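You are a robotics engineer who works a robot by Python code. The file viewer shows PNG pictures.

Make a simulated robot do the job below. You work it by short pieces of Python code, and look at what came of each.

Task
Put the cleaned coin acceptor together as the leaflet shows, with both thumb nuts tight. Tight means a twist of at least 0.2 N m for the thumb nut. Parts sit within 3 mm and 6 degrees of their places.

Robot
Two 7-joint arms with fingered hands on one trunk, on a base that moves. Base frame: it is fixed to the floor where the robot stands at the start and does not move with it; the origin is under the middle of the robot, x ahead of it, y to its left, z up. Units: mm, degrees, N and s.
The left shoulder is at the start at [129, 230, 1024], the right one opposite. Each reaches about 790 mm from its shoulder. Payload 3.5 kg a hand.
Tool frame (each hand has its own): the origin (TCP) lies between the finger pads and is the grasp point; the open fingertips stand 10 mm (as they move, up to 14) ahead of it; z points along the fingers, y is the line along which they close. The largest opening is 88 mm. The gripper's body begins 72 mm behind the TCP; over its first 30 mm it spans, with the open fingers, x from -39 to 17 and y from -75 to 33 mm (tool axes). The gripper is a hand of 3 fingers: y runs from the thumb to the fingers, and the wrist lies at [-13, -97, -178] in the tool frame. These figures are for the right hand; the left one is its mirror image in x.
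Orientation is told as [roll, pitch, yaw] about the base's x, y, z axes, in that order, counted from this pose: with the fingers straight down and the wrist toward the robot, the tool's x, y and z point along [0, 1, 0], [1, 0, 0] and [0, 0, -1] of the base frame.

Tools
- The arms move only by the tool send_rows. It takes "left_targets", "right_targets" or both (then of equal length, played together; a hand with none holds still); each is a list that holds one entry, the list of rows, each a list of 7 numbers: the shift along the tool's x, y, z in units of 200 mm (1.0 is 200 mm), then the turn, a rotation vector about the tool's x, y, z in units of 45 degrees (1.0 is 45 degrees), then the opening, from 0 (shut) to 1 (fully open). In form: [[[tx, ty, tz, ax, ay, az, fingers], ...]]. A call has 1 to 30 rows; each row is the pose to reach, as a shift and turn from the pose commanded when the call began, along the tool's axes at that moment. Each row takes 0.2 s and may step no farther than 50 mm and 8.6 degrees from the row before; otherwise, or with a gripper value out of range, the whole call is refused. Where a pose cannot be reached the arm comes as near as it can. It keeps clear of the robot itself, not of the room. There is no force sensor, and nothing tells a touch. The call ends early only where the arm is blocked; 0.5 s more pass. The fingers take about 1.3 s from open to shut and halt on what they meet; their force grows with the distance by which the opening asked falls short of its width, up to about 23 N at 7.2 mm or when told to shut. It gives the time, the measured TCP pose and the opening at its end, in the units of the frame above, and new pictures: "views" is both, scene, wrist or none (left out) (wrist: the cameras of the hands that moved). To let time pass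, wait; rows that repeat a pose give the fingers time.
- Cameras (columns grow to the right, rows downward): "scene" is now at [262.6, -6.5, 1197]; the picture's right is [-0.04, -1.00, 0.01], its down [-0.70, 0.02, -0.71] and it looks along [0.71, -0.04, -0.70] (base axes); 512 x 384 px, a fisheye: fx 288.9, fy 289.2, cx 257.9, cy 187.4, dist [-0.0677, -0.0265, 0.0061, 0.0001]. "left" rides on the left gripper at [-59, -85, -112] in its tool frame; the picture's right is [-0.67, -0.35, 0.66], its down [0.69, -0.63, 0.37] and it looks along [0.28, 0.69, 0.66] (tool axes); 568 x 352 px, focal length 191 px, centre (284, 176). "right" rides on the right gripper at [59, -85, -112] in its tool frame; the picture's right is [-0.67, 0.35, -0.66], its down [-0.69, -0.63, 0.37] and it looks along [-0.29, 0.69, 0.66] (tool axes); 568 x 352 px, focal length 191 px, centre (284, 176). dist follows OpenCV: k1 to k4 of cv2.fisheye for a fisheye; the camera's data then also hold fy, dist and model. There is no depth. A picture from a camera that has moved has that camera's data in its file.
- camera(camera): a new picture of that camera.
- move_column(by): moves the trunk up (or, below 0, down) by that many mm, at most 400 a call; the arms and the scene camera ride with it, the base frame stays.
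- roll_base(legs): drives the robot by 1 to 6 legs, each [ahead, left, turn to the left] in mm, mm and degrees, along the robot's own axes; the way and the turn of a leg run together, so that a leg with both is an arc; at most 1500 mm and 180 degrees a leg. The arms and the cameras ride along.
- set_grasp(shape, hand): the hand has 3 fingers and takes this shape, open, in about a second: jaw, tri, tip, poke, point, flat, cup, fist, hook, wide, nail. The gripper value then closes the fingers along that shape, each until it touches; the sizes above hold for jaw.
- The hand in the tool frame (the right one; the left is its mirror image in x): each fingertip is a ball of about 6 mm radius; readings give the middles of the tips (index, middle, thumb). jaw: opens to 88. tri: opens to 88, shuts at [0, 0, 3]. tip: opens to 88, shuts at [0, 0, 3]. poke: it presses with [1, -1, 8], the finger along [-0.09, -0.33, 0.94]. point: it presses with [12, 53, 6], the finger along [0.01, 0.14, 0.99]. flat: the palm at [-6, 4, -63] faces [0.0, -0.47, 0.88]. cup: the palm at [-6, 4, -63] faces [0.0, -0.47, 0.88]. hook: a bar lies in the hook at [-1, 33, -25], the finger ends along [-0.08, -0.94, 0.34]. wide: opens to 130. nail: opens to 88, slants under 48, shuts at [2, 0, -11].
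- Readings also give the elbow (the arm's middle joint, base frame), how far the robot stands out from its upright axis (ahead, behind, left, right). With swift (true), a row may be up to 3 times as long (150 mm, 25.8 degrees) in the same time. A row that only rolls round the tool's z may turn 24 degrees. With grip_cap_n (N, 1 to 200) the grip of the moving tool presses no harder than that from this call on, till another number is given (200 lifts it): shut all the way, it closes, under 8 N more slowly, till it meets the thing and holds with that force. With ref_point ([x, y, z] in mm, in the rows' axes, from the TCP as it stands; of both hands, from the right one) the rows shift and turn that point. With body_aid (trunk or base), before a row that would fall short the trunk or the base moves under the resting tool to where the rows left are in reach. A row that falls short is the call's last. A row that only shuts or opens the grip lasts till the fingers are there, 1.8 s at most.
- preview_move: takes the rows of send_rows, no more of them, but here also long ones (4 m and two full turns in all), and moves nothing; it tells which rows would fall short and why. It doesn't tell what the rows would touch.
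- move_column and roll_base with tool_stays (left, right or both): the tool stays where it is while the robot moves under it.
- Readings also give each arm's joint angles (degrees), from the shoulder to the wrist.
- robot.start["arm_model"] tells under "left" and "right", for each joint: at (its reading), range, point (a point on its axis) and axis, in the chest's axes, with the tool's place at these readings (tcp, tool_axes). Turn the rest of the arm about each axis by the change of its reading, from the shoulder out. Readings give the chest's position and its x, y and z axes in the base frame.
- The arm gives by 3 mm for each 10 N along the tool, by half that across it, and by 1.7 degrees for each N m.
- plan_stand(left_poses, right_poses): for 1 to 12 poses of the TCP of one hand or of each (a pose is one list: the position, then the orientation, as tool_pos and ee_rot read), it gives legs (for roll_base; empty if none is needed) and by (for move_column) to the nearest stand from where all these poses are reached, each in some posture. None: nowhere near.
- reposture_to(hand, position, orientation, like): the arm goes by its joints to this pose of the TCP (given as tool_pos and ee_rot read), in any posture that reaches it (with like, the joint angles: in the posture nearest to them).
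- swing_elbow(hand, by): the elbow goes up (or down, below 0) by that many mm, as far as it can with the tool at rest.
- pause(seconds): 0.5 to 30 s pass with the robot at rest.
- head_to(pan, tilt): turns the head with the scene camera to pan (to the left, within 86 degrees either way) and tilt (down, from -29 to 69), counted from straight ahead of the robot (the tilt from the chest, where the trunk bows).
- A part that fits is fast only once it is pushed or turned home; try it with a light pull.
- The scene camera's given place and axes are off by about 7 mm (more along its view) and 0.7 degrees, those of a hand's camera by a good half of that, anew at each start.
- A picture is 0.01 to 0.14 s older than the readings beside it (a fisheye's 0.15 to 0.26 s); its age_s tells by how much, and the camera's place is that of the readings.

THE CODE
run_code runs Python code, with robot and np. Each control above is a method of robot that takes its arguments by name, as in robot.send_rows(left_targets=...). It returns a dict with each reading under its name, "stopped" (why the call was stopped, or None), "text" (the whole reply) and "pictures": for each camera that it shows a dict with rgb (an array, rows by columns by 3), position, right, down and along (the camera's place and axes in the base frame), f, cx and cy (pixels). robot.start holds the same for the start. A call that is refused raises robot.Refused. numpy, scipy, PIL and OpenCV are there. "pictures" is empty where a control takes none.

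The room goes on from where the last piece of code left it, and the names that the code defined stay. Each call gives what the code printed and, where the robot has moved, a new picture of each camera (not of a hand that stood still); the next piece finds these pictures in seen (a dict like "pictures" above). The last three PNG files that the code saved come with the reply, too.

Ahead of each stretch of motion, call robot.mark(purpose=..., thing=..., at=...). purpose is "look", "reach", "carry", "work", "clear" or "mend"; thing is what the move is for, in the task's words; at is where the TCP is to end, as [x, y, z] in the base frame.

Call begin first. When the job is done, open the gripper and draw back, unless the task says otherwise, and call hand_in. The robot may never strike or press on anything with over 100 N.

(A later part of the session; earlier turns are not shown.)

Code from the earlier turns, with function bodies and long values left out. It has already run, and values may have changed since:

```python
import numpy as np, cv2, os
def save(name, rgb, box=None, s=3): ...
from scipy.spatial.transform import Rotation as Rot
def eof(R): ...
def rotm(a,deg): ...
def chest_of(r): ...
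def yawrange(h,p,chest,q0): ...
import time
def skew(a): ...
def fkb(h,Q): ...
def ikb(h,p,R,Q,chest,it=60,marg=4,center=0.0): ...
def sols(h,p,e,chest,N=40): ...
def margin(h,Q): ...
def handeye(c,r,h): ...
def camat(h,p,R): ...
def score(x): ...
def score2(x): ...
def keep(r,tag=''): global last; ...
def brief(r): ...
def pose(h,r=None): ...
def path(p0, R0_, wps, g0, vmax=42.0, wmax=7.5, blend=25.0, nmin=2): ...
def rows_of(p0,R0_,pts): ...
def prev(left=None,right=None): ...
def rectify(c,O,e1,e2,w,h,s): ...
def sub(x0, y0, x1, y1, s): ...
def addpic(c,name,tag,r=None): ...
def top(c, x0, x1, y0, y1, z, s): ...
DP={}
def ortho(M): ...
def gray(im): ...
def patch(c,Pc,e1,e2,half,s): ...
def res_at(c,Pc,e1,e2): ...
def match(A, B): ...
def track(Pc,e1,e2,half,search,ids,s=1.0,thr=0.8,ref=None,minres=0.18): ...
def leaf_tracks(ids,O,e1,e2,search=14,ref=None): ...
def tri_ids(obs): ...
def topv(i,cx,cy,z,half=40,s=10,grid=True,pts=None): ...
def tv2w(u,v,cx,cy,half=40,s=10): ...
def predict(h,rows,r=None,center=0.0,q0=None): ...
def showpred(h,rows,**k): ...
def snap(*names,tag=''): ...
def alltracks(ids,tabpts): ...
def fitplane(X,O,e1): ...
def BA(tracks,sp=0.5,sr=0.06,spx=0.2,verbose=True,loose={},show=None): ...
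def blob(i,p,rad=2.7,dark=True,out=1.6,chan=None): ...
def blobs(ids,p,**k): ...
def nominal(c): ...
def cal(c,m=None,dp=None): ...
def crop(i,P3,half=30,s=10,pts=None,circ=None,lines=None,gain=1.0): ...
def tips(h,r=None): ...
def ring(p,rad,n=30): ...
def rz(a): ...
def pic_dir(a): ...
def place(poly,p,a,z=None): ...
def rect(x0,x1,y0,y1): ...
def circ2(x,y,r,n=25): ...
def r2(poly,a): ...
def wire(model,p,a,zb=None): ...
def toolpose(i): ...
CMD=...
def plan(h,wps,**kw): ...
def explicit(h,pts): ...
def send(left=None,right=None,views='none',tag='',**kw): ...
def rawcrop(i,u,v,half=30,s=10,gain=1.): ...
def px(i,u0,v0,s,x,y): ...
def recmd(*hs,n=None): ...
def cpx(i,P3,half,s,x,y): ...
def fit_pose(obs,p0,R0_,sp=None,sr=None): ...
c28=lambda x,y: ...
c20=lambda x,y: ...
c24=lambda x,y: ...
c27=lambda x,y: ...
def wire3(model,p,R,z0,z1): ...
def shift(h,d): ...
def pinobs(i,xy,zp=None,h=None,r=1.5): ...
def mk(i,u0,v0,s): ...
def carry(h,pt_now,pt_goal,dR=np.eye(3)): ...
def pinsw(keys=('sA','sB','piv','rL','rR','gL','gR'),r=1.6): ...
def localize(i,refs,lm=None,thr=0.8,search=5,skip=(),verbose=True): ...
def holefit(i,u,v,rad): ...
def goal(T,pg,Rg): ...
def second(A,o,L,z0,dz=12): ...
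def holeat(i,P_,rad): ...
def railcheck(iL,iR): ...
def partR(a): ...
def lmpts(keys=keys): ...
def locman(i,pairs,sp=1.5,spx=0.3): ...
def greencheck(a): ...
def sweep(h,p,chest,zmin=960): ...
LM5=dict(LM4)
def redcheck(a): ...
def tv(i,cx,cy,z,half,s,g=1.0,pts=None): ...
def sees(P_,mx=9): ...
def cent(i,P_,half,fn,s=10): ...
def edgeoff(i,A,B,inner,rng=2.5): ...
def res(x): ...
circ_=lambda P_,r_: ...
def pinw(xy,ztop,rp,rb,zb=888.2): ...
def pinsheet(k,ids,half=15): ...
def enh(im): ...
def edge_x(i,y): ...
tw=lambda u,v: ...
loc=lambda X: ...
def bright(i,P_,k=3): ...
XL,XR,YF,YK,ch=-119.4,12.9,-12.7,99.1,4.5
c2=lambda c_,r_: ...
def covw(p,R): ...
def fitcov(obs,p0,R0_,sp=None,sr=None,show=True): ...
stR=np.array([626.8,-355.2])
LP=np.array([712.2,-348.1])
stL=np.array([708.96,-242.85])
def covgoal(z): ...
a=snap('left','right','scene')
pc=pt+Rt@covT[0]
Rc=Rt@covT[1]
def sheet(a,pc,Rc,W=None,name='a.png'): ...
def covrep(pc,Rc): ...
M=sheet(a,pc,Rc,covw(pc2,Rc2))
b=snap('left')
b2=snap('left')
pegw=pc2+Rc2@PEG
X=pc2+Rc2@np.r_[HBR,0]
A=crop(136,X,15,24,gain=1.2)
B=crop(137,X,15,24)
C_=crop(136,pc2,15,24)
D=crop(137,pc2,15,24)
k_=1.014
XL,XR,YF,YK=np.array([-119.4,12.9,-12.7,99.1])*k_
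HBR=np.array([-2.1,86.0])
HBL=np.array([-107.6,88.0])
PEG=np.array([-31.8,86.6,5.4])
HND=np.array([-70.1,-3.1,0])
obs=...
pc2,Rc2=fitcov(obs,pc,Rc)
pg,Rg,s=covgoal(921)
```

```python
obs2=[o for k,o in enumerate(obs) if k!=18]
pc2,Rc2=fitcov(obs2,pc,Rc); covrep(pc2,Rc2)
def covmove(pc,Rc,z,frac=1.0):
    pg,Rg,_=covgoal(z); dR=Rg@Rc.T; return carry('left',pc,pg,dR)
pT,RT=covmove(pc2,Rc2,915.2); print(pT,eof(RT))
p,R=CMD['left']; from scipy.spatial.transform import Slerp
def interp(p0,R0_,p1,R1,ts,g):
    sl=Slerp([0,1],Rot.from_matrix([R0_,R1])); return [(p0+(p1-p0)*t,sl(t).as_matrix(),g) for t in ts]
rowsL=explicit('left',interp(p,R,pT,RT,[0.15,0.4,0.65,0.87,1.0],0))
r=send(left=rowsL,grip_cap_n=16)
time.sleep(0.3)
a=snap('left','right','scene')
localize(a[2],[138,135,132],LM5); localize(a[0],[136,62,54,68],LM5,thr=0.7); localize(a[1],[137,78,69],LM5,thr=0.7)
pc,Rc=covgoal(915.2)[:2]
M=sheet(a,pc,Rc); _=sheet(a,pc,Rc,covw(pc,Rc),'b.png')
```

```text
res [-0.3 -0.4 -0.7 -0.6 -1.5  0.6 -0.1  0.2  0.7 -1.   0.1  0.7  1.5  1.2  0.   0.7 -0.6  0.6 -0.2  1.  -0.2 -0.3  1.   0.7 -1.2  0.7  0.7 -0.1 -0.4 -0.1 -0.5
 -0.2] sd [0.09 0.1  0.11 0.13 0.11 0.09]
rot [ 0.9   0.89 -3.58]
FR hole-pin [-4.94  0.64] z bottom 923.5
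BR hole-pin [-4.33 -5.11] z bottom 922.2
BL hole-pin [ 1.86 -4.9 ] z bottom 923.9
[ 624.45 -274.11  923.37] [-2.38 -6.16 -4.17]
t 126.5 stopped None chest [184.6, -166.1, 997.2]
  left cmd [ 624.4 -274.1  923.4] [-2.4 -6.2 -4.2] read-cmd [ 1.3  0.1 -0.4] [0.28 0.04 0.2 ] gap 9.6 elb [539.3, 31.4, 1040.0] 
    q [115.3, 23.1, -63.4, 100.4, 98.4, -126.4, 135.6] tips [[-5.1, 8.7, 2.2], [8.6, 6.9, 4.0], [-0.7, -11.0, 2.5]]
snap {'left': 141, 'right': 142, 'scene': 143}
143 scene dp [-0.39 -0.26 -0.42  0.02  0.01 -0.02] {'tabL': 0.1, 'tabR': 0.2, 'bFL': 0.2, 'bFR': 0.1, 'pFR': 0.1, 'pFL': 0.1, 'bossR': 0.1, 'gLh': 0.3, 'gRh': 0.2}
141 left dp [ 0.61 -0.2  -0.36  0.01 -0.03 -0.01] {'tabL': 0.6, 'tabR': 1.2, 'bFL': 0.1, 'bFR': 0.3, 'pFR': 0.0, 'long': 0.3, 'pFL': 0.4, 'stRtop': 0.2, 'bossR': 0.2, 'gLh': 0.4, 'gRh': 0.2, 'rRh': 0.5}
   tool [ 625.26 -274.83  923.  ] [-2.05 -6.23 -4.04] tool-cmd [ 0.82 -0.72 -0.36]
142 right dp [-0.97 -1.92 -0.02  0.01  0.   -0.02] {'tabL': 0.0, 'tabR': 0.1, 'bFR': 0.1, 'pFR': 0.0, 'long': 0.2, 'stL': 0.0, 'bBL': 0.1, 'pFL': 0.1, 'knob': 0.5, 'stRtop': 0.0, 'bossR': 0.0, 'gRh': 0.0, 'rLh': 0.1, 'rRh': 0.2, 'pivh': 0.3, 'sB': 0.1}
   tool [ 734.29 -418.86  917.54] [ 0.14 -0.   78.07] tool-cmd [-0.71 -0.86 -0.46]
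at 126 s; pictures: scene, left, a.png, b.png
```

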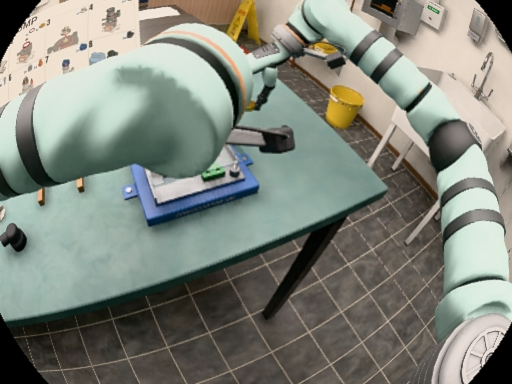

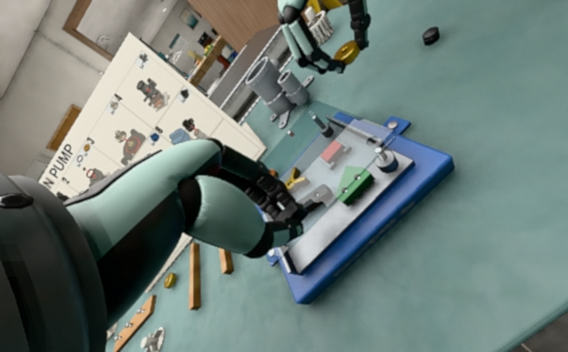

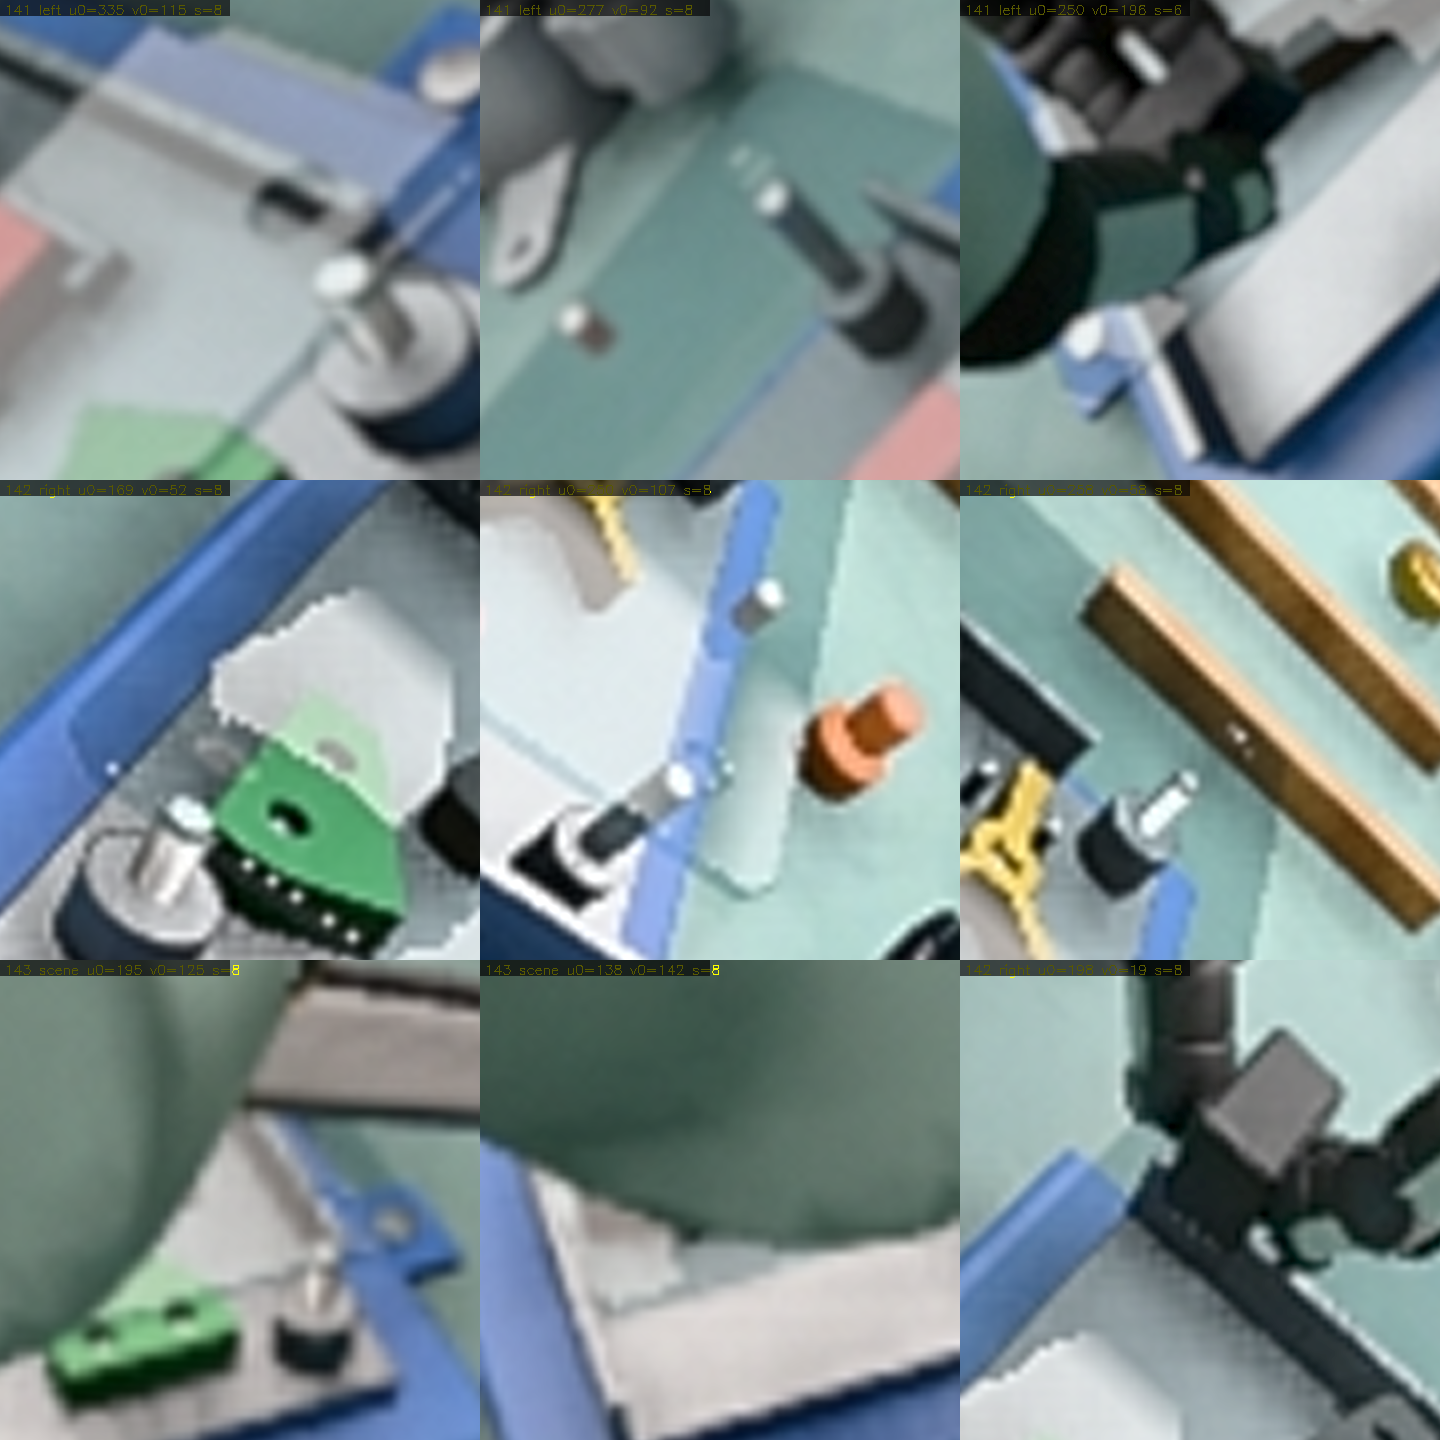

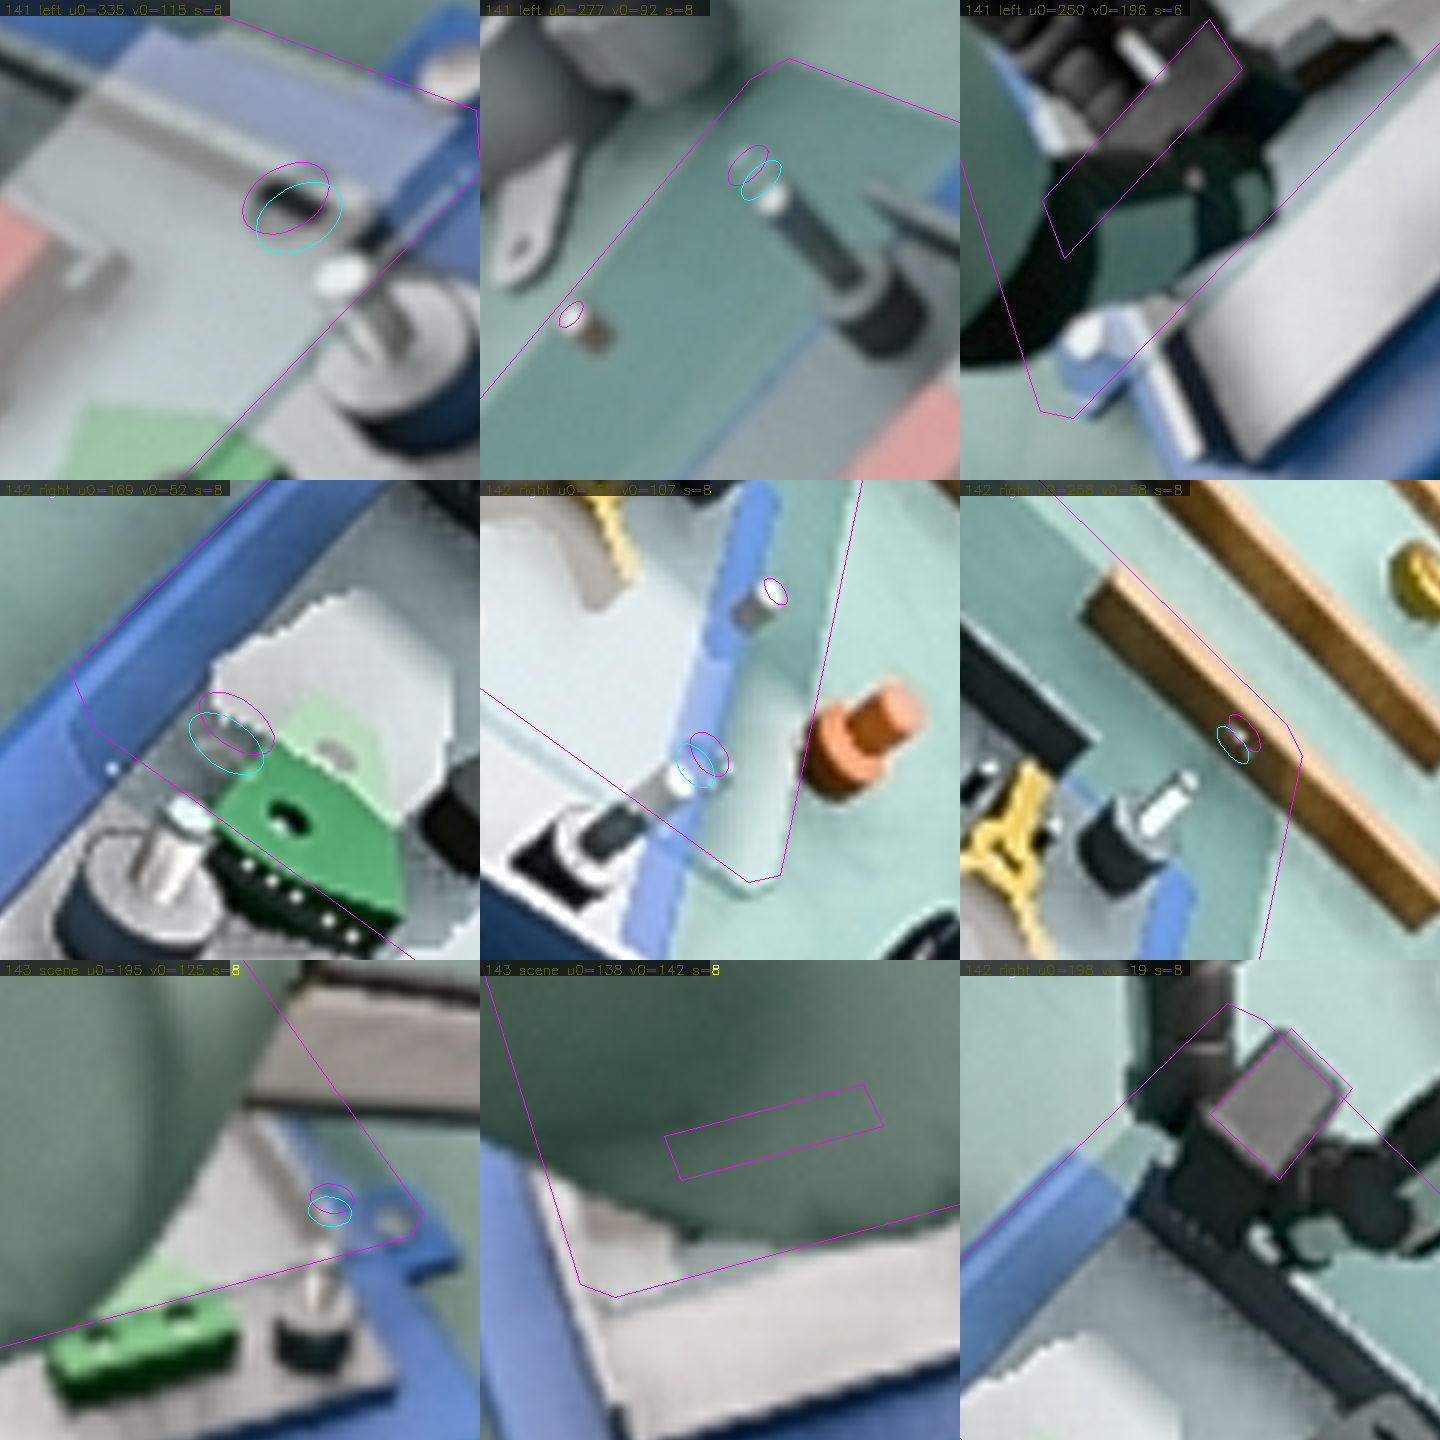

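```python
obs=[((0,0,0),M[0](293,203)),('R',M[0](200,28)),('R',M[0](380,88)),('F',M[0](250,422)),(PEG,M[1](573,320)),('R',M[1](820,76)),('R',M[1](950,128)),(HND,M[2](1305,98)),
((0,0,-1.5),M[3](220,753)),('Fb',M[3](250,520)),('Fb',M[3](72,705)),(PEG,M[4](768,595)),((HBR[0],HBR[1],0),M[4](706,762)),('B',M[4](848,510)),('B',M[4](812,690)),('R',M[4](540,745)),('R',M[4](730,875)),('L',M[5](1000,495)),('L',M[5](1090,565)),('B',M[5](1258,900)),
('Ft',M[6](240,1288)),('Ft',M[7](700,1290)),('Ft',M[7](830,1252))]
pc2,Rc2=fitcov(obs,pc,Rc); covrep(pc2,Rc2)
print('peg',tri_ids([M[1](573,320),M[4](768,595)]),pc2+Rc2@PEG)
print('long',tri_ids([M[1](772,198),M[4](679,779)]),LP)
print('stR',tri_ids([M[0](341,277),M[3](190,820)]),stR)
def holes(a,pc,Rc,half=12,name='a.png'):
    W=covw(pc,Rc); X=pc+Rc@np.r_[HBR,-2]; Y=pc+[0,0,-3]; s_=180//half
    ax=lambda q,z0:[(np.array([np.r_[q,z0],np.r_[q,z0+14]]),(255,0,0))]
    W=W+ax(LP,908.8)+ax(stR,900.8)
    T=[crop(a[0],X,half,s_,gain=1.2),crop(a[1],X,half,s_),crop(a[0],Y,half,s_),crop(a[1],Y,half,s_)]
    U=[crop(a[0],X,half,s_,gain=1.2,lines=W),crop(a[1],X,half,s_,lines=W),crop(a[0],Y,half,s_,lines=W),crop(a[1],Y,half,s_,lines=W)]
    save(name,np.vstack([np.hstack(T),np.hstack([enh(t) for t in T]),np.hstack(U)]),None,1)
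holes(a,pc2,Rc2)
```

```text
res [-0.5  0.3 -1.6 -0.8 -1.1  0.7  0.6  0.1 -0.3  0.1  2.   1.3 -0.   0.8 -0.  -0.   0.8 -0.1  0.1 -0.2  0.1  0.3 -0.2  1.5 -0.   0.6  0.  -0.   0. ] sd [0.1  0.11 0.14 0.13 0.13 0.11]
rot [-1.17 -0.26  0.28]
FR hole-pin [0.56 0.02] z bottom 910.2
BR hole-pin [0.89 0.05] z bottom 910.5
BL hole-pin [-0.03  0.21] z bottom 908.3
peg (array([ 711.29, -318.3 ,  919.45]), [array([0.3, 0.1]), array([ 0.3, -0.1])]) [ 711.92 -318.2   918.27]
long (array([ 712.73, -347.9 ,  908.57]), [array([0.1, 0. ]), array([ 0.1, -0. ])]) [ 712.2 -348.1]
stR (array([ 627.14, -355.47,  901.08]), [array([0.5, 0.1]), array([ 0.4, -0. ])]) [ 626.8 -355.2]
at 126 s; pictures: a.png
```

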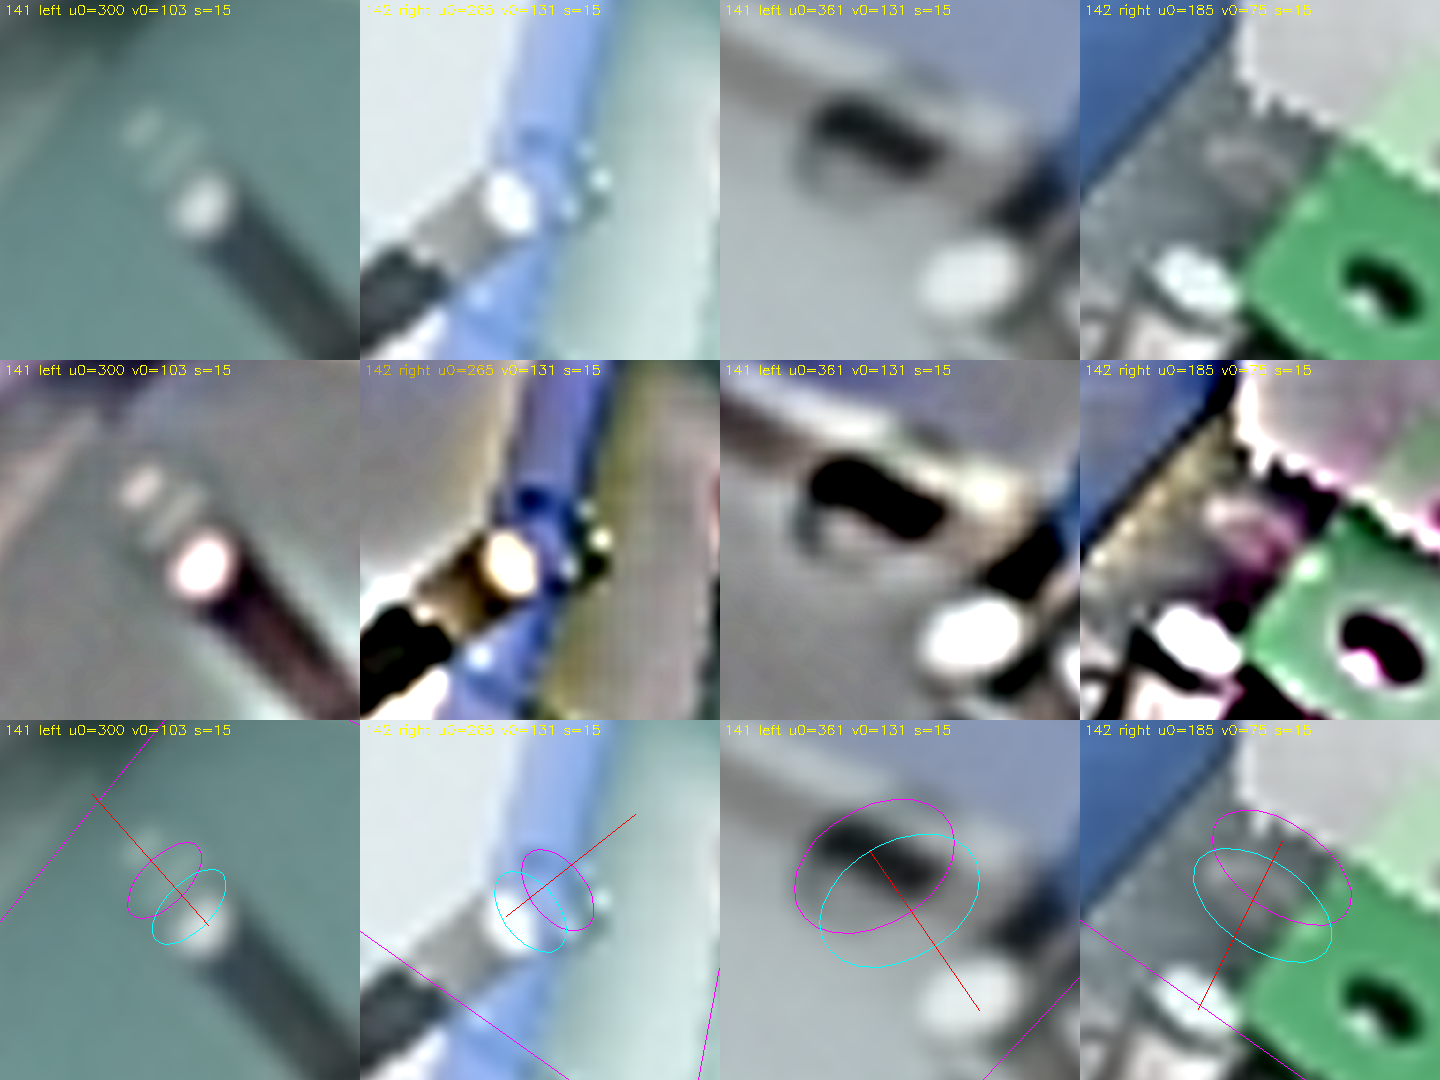

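```python
p,R=CMD['left']
dR=rz(0.35)@rotm([1,0,0],0.7)
pT,RT=carry('left',pc2,pc2+[-0.4,0.1,0],dR)
rowsL=explicit('left',[(pT+[0,0,-0.3],RT,0),(pT+[0,0,-2],RT,0),(pT+[0,0,-4.2],RT,0),(pT+[0,0,-6.5],RT,0)])
r=send(left=rowsL,grip_cap_n=16)
time.sleep(0.3)
a=snap('left','right','scene')
localize(a[0],[141,136,62,54],LM5,thr=0.7,verbose=False); localize(a[1],[142,137],LM5,thr=0.7,verbose=False); localize(a[2],[143,138],LM5,verbose=False)
pc,Rc=pc2+[-0.4,0.1,-6.5],dR@Rc2
M=sheet(a,pc,Rc,covw(pc,Rc),'b.png'); holes(a,pc,Rc)
```

```text
t 127.6 stopped None chest [184.7, -166.1, 997.1]
  left cmd [ 623.6 -274.2  917.9] [-1.7 -6.1 -3.9] read-cmd [ 0.6 -0.9 -0.9] [ 0.27 -0.11 -0.18] gap 9.6 elb [538.0, 31.5, 1039.1] 
    q [115.1, 22.8, -64.2, 100.5, 98.0, -126.4, 135.9] tips [[-5.1, 8.7, 2.2], [8.6, 6.9, 4.0], [-0.7, -11.0, 2.5]]
snap {'left': 144, 'right': 145, 'scene': 146}
at 128 s; pictures: scene, left, b.png, a.png
```

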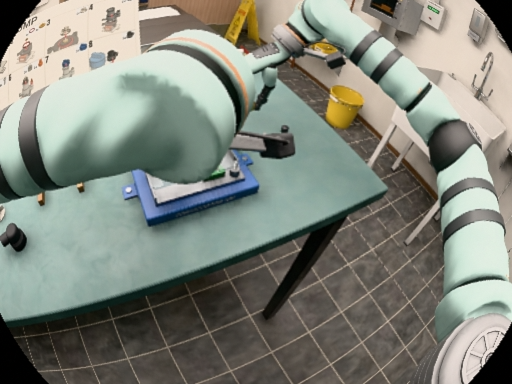

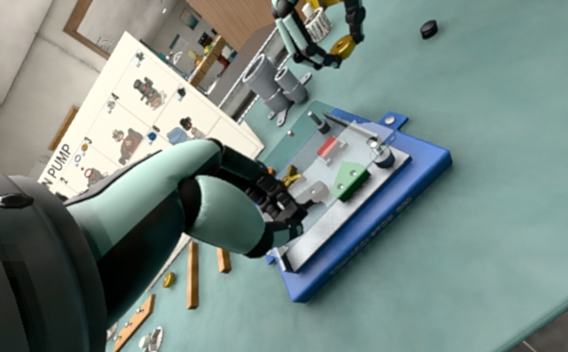

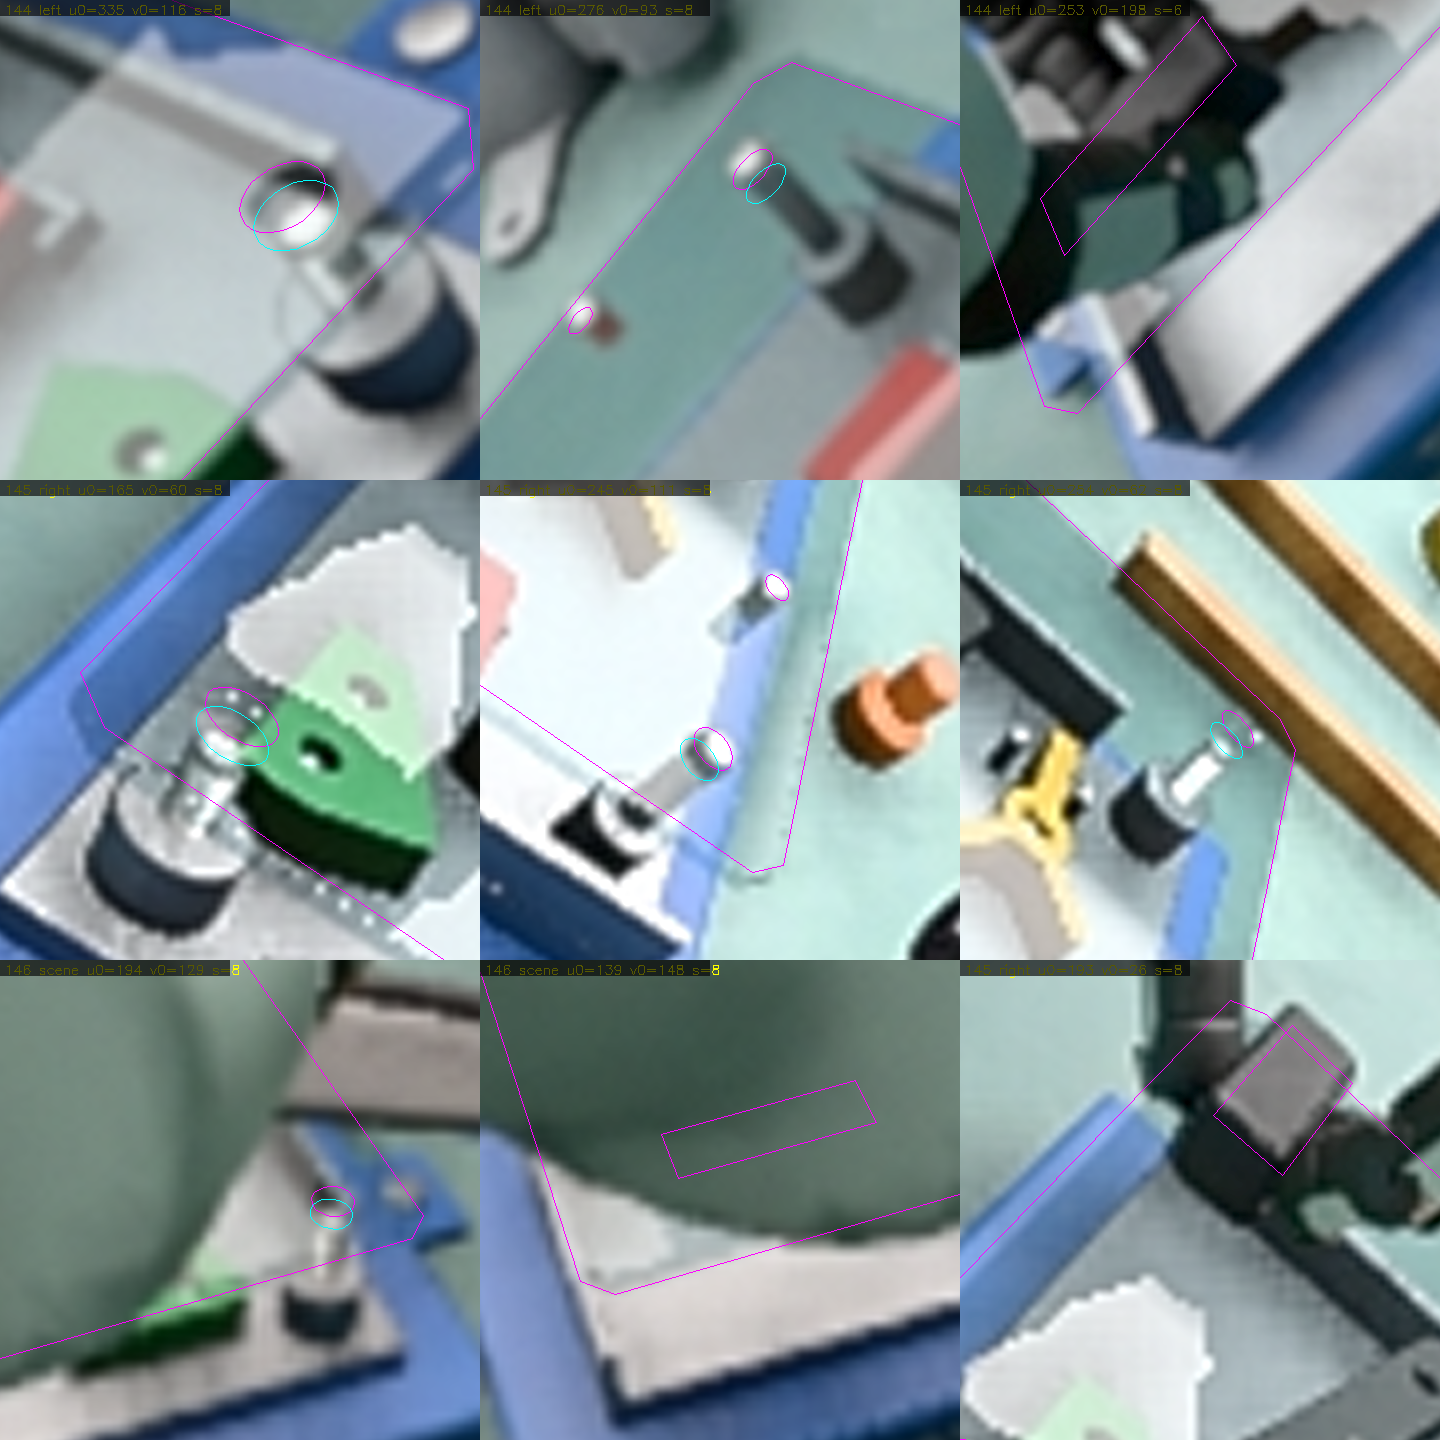

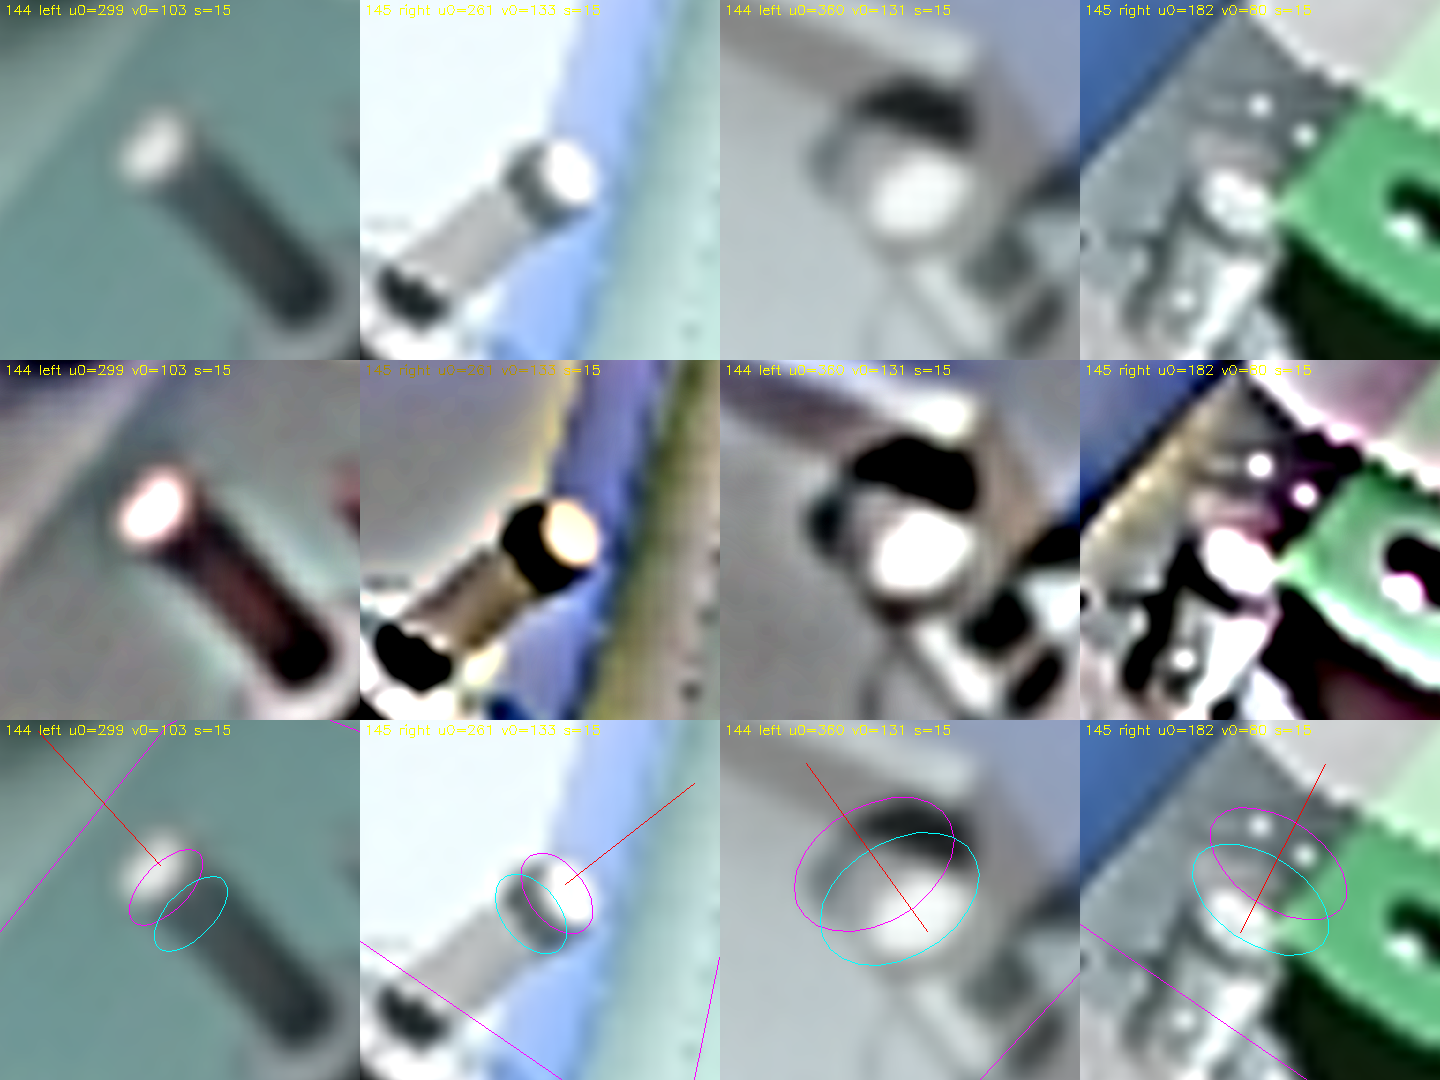

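```python
p,R=CMD['left']; d=np.array([0.3,0.55,0])
rowsL=explicit('left',[(p+d+[0,0,-0.5],R,0),(p+d+[0,0,-2.5],R,0),(p+d+[0,0,-5],R,0),(p+d+[0,0,-7.5],R,0)])
r=send(left=rowsL,grip_cap_n=16)
time.sleep(0.3)
a=snap('left','right','scene')
localize(a[0],[144,141,136,62],LM5,thr=0.7,verbose=False); localize(a[1],[145,142,137],LM5,thr=0.7,verbose=False); localize(a[2],[146,143,138],LM5,verbose=False)
pc=pc+[0,0,-7.5]
M=sheet(a,pc,Rc,covw(pc,Rc),'b.png')
```

```text
t 128.8 stopped None chest [184.5, -166.3, 997.7]
  left cmd [ 623.9 -273.6  910.4] [-1.7 -6.1 -3.9] read-cmd [ 0.3 -1.4 -1.2] [ 0.27 -0.11 -0.18] gap 8.8 elb [539.0, 34.4, 1027.4] 
    q [113.6, 22.5, -64.0, 101.1, 96.9, -126.9, 136.2] tips [[-5.1, 7.5, 3.2], [11.0, 4.4, 2.8], [0.0, -12.3, 2.2]]
snap {'left': 147, 'right': 148, 'scene': 149}
at 129 s; pictures: scene, left, b.png
```

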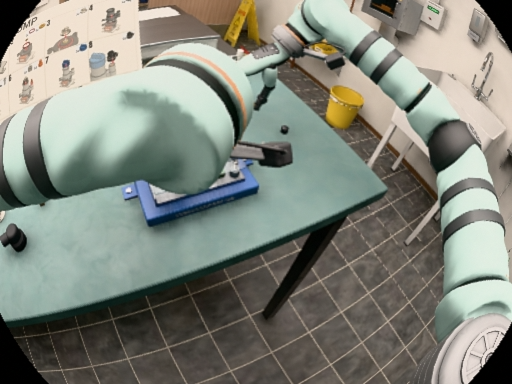

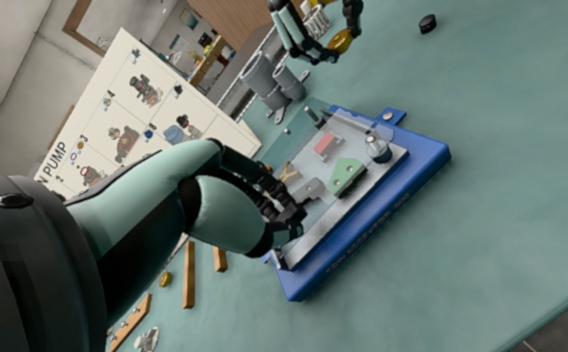

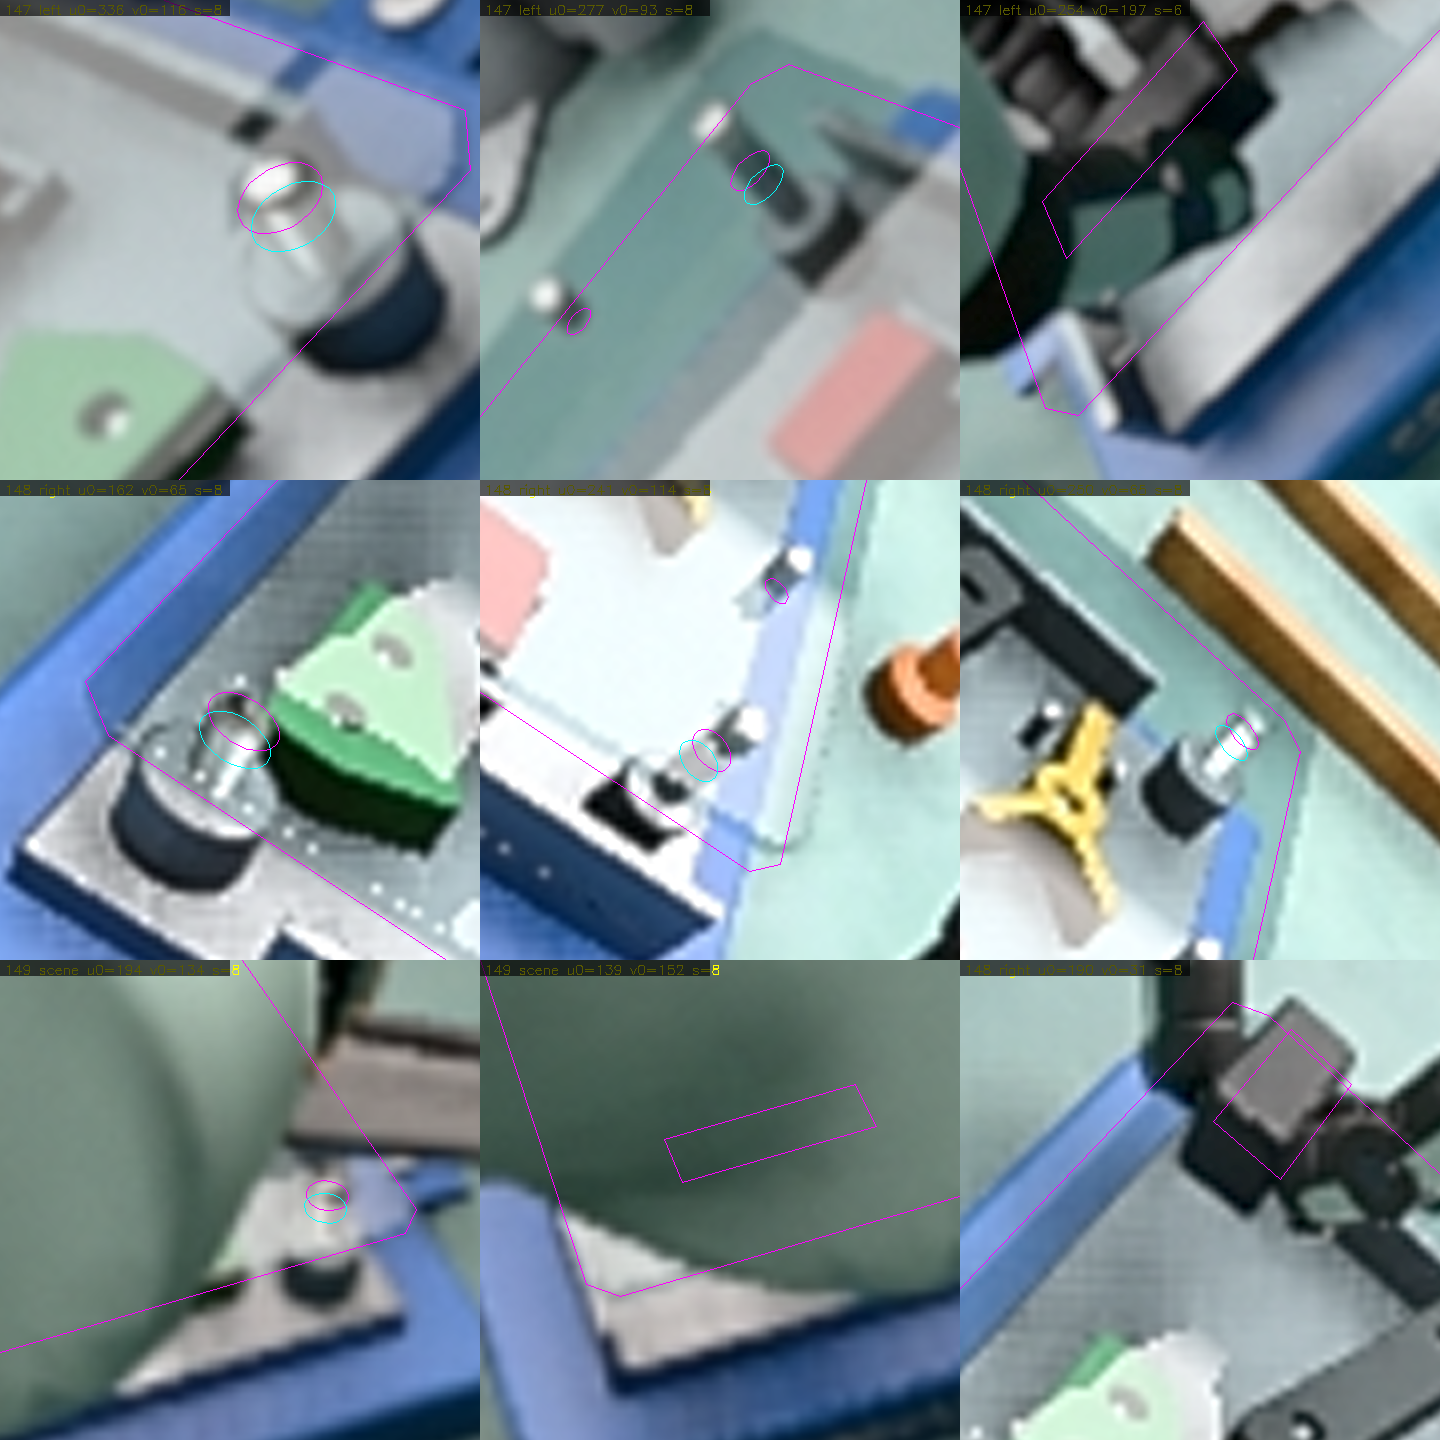

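```python
obs=[((0,0,0),M[0](274,190)),('R',M[0](380,72)),('F',M[0](250,400)),(PEG,M[1](546,295)),('R',M[1](790,38)),('R',M[1](900,80)),(HND,M[2](1277,100)),
('Fb',M[3](230,520)),('Fb',M[3](95,665)),(PEG,M[4](799,559)),('B',M[4](872,510)),('B',M[4](822,760)),('R',M[4](530,700)),('R',M[4](765,840)),('L',M[5](1060,500)),('L',M[5](1140,565)),('B',M[5](1285,880))]
pc2,Rc2=fitcov(obs,pc,Rc); covrep(pc2,Rc2)
print('peg',tri_ids([M[1](546,295),M[4](799,559)]),pc2+Rc2@PEG)
X=np.r_[stL,900]; W=covw(pc2,Rc2)+pinw(stL,900.4,2.6,7.5)
ims=[crop(i,X,15,16) for i in (137,145,148)]
ims2=[crop(i,X,15,16,lines=W if i==148 else None) for i in (142,145,148)]
X2=np.r_[LP,903]
ims3=[crop(148,X2,15,16),crop(147,X2,15,16),crop(148,np.r_[stR,899],15,16)]
save('a.png',np.vstack([np.hstack(ims),np.hstack([enh(x) for x in ims2[:2]]+[ims2[2]]),np.hstack(ims3)]),None,1)
```

```text
res [-0.2 -0.3 -0.5 -0.6  0.9  0.2  0.1  0.2  0.1  0.4  0.6 -0.2 -0.3  0.8  0.4  0.2  1.1 -0.   0.5  0.1  0.3] sd [0.12 0.12 0.18 0.15 0.15 0.12]
rot [-1.15 -2.84  0.27]
FR hole-pin [-0.56  0.35] z bottom 898.7
BR hole-pin [-0.33  0.39] z bottom 902.8
BL hole-pin [-1.18  0.56] z bottom 900.5
peg (array([ 710.04, -317.48,  911.51]), [array([0.1, 0. ]), array([ 0.1, -0.1])]) [ 710.33 -317.86  910.53]
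at 129 s; pictures: a.png
```

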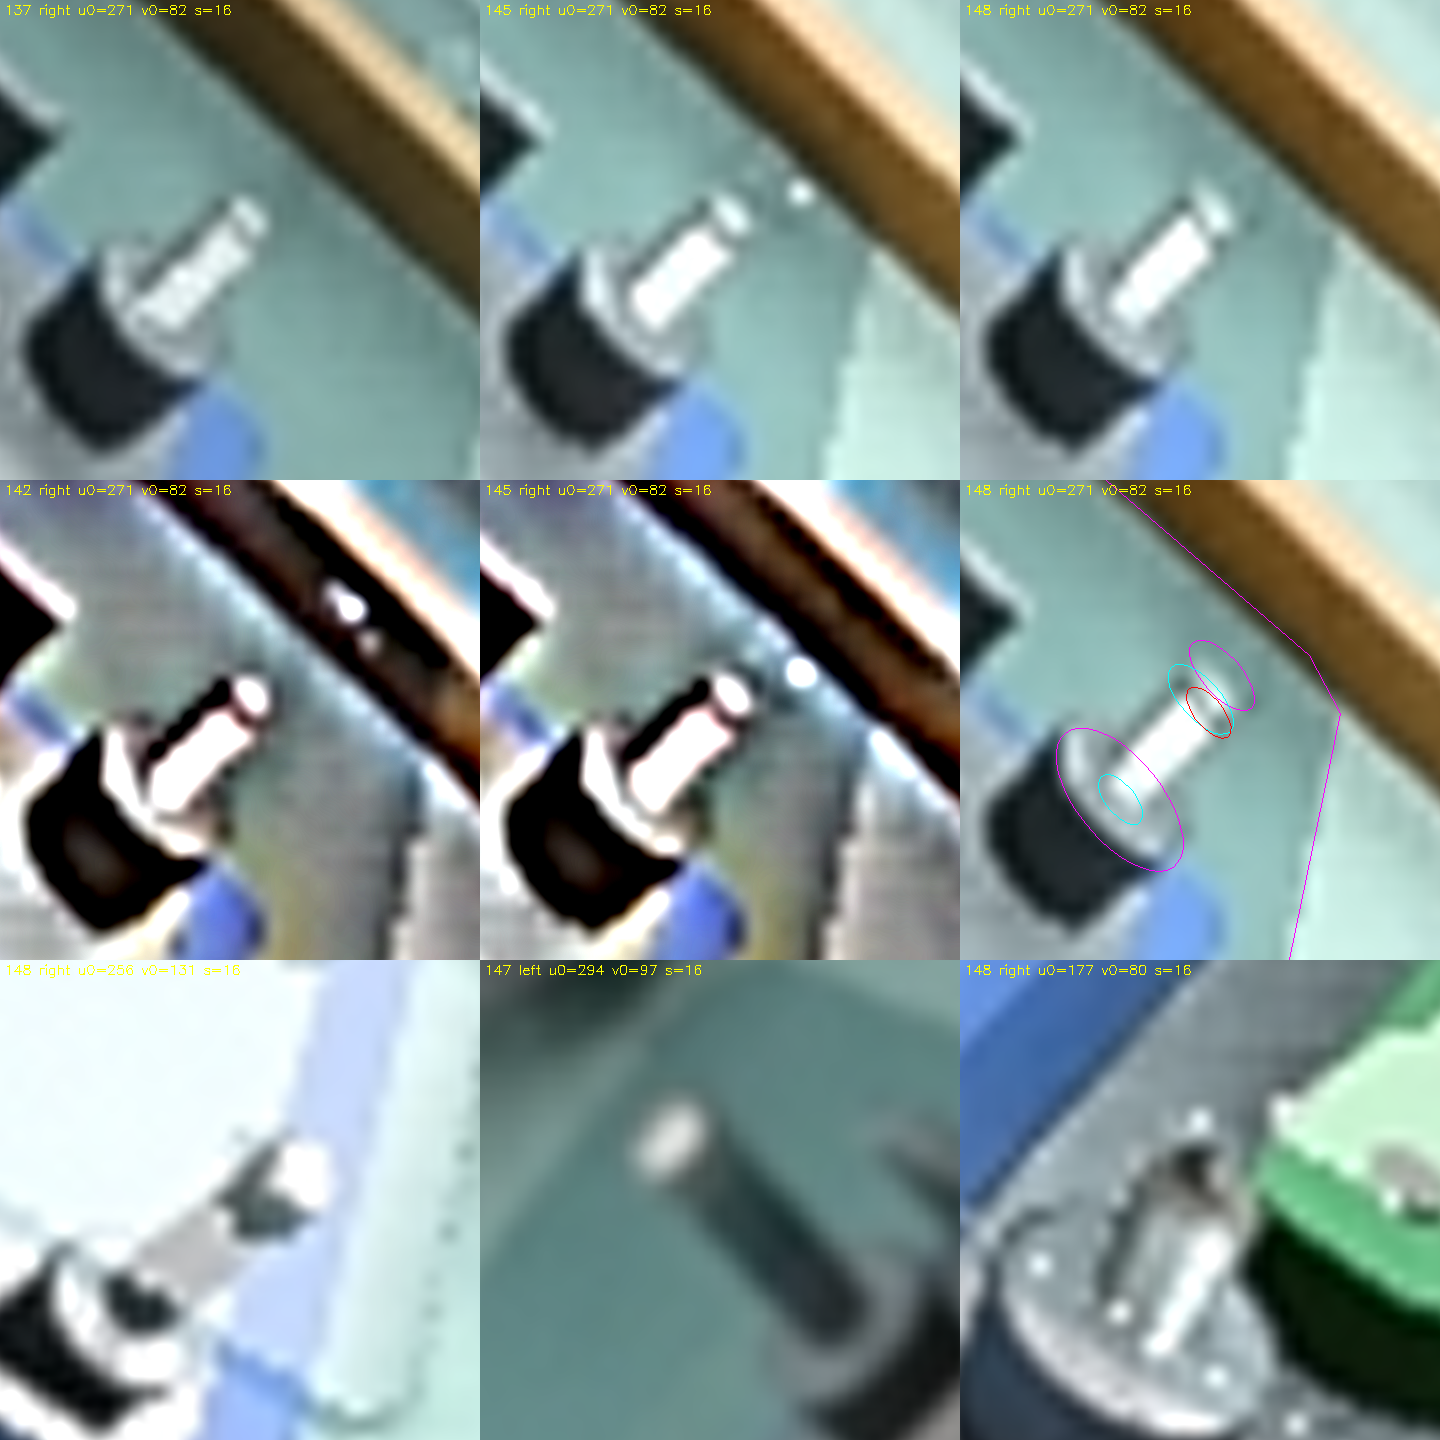

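```python
p,R=CMD['left']
rowsL=explicit('left',[(p+[0.8,-0.2,0.4],R,0),(p+[1.7,-0.4,0.2],R,0),(p+[1.6,-0.4,-1.5],R,0),(p+[1.3,-0.4,-3],R,0)])
r=send(left=rowsL,grip_cap_n=16)
time.sleep(0.3)
a=snap('left','right','scene')
localize(a[0],[147,144,141,136],LM5,thr=0.7,verbose=False); localize(a[1],[148,145,142],LM5,thr=0.7,verbose=False); localize(a[2],[149,146,143],LM5,verbose=False)
pc=pc2+[1,0,-3]; Rc=Rc2
M=sheet(a,pc,Rc,covw(pc,Rc),'b.png')
```

```text
t 129.7 stopped None chest [184.2, -166.1, 997.7]
  left cmd [ 625.2 -274.   907.4] [-1.7 -6.1 -3.9] read-cmd [-0.2 -1.  -0.4] [ 0.27 -0.11 -0.18] gap 8.8 elb [540.9, 34.3, 1028.2] 
    q [113.2, 22.3, -64.0, 100.7, 96.3, -126.6, 135.7] tips [[-5.1, 7.5, 3.2], [11.0, 4.4, 2.8], [1.4, -12.0, 2.4]]
snap {'left': 150, 'right': 151, 'scene': 152}
at 130 s; pictures: scene, b.png
```

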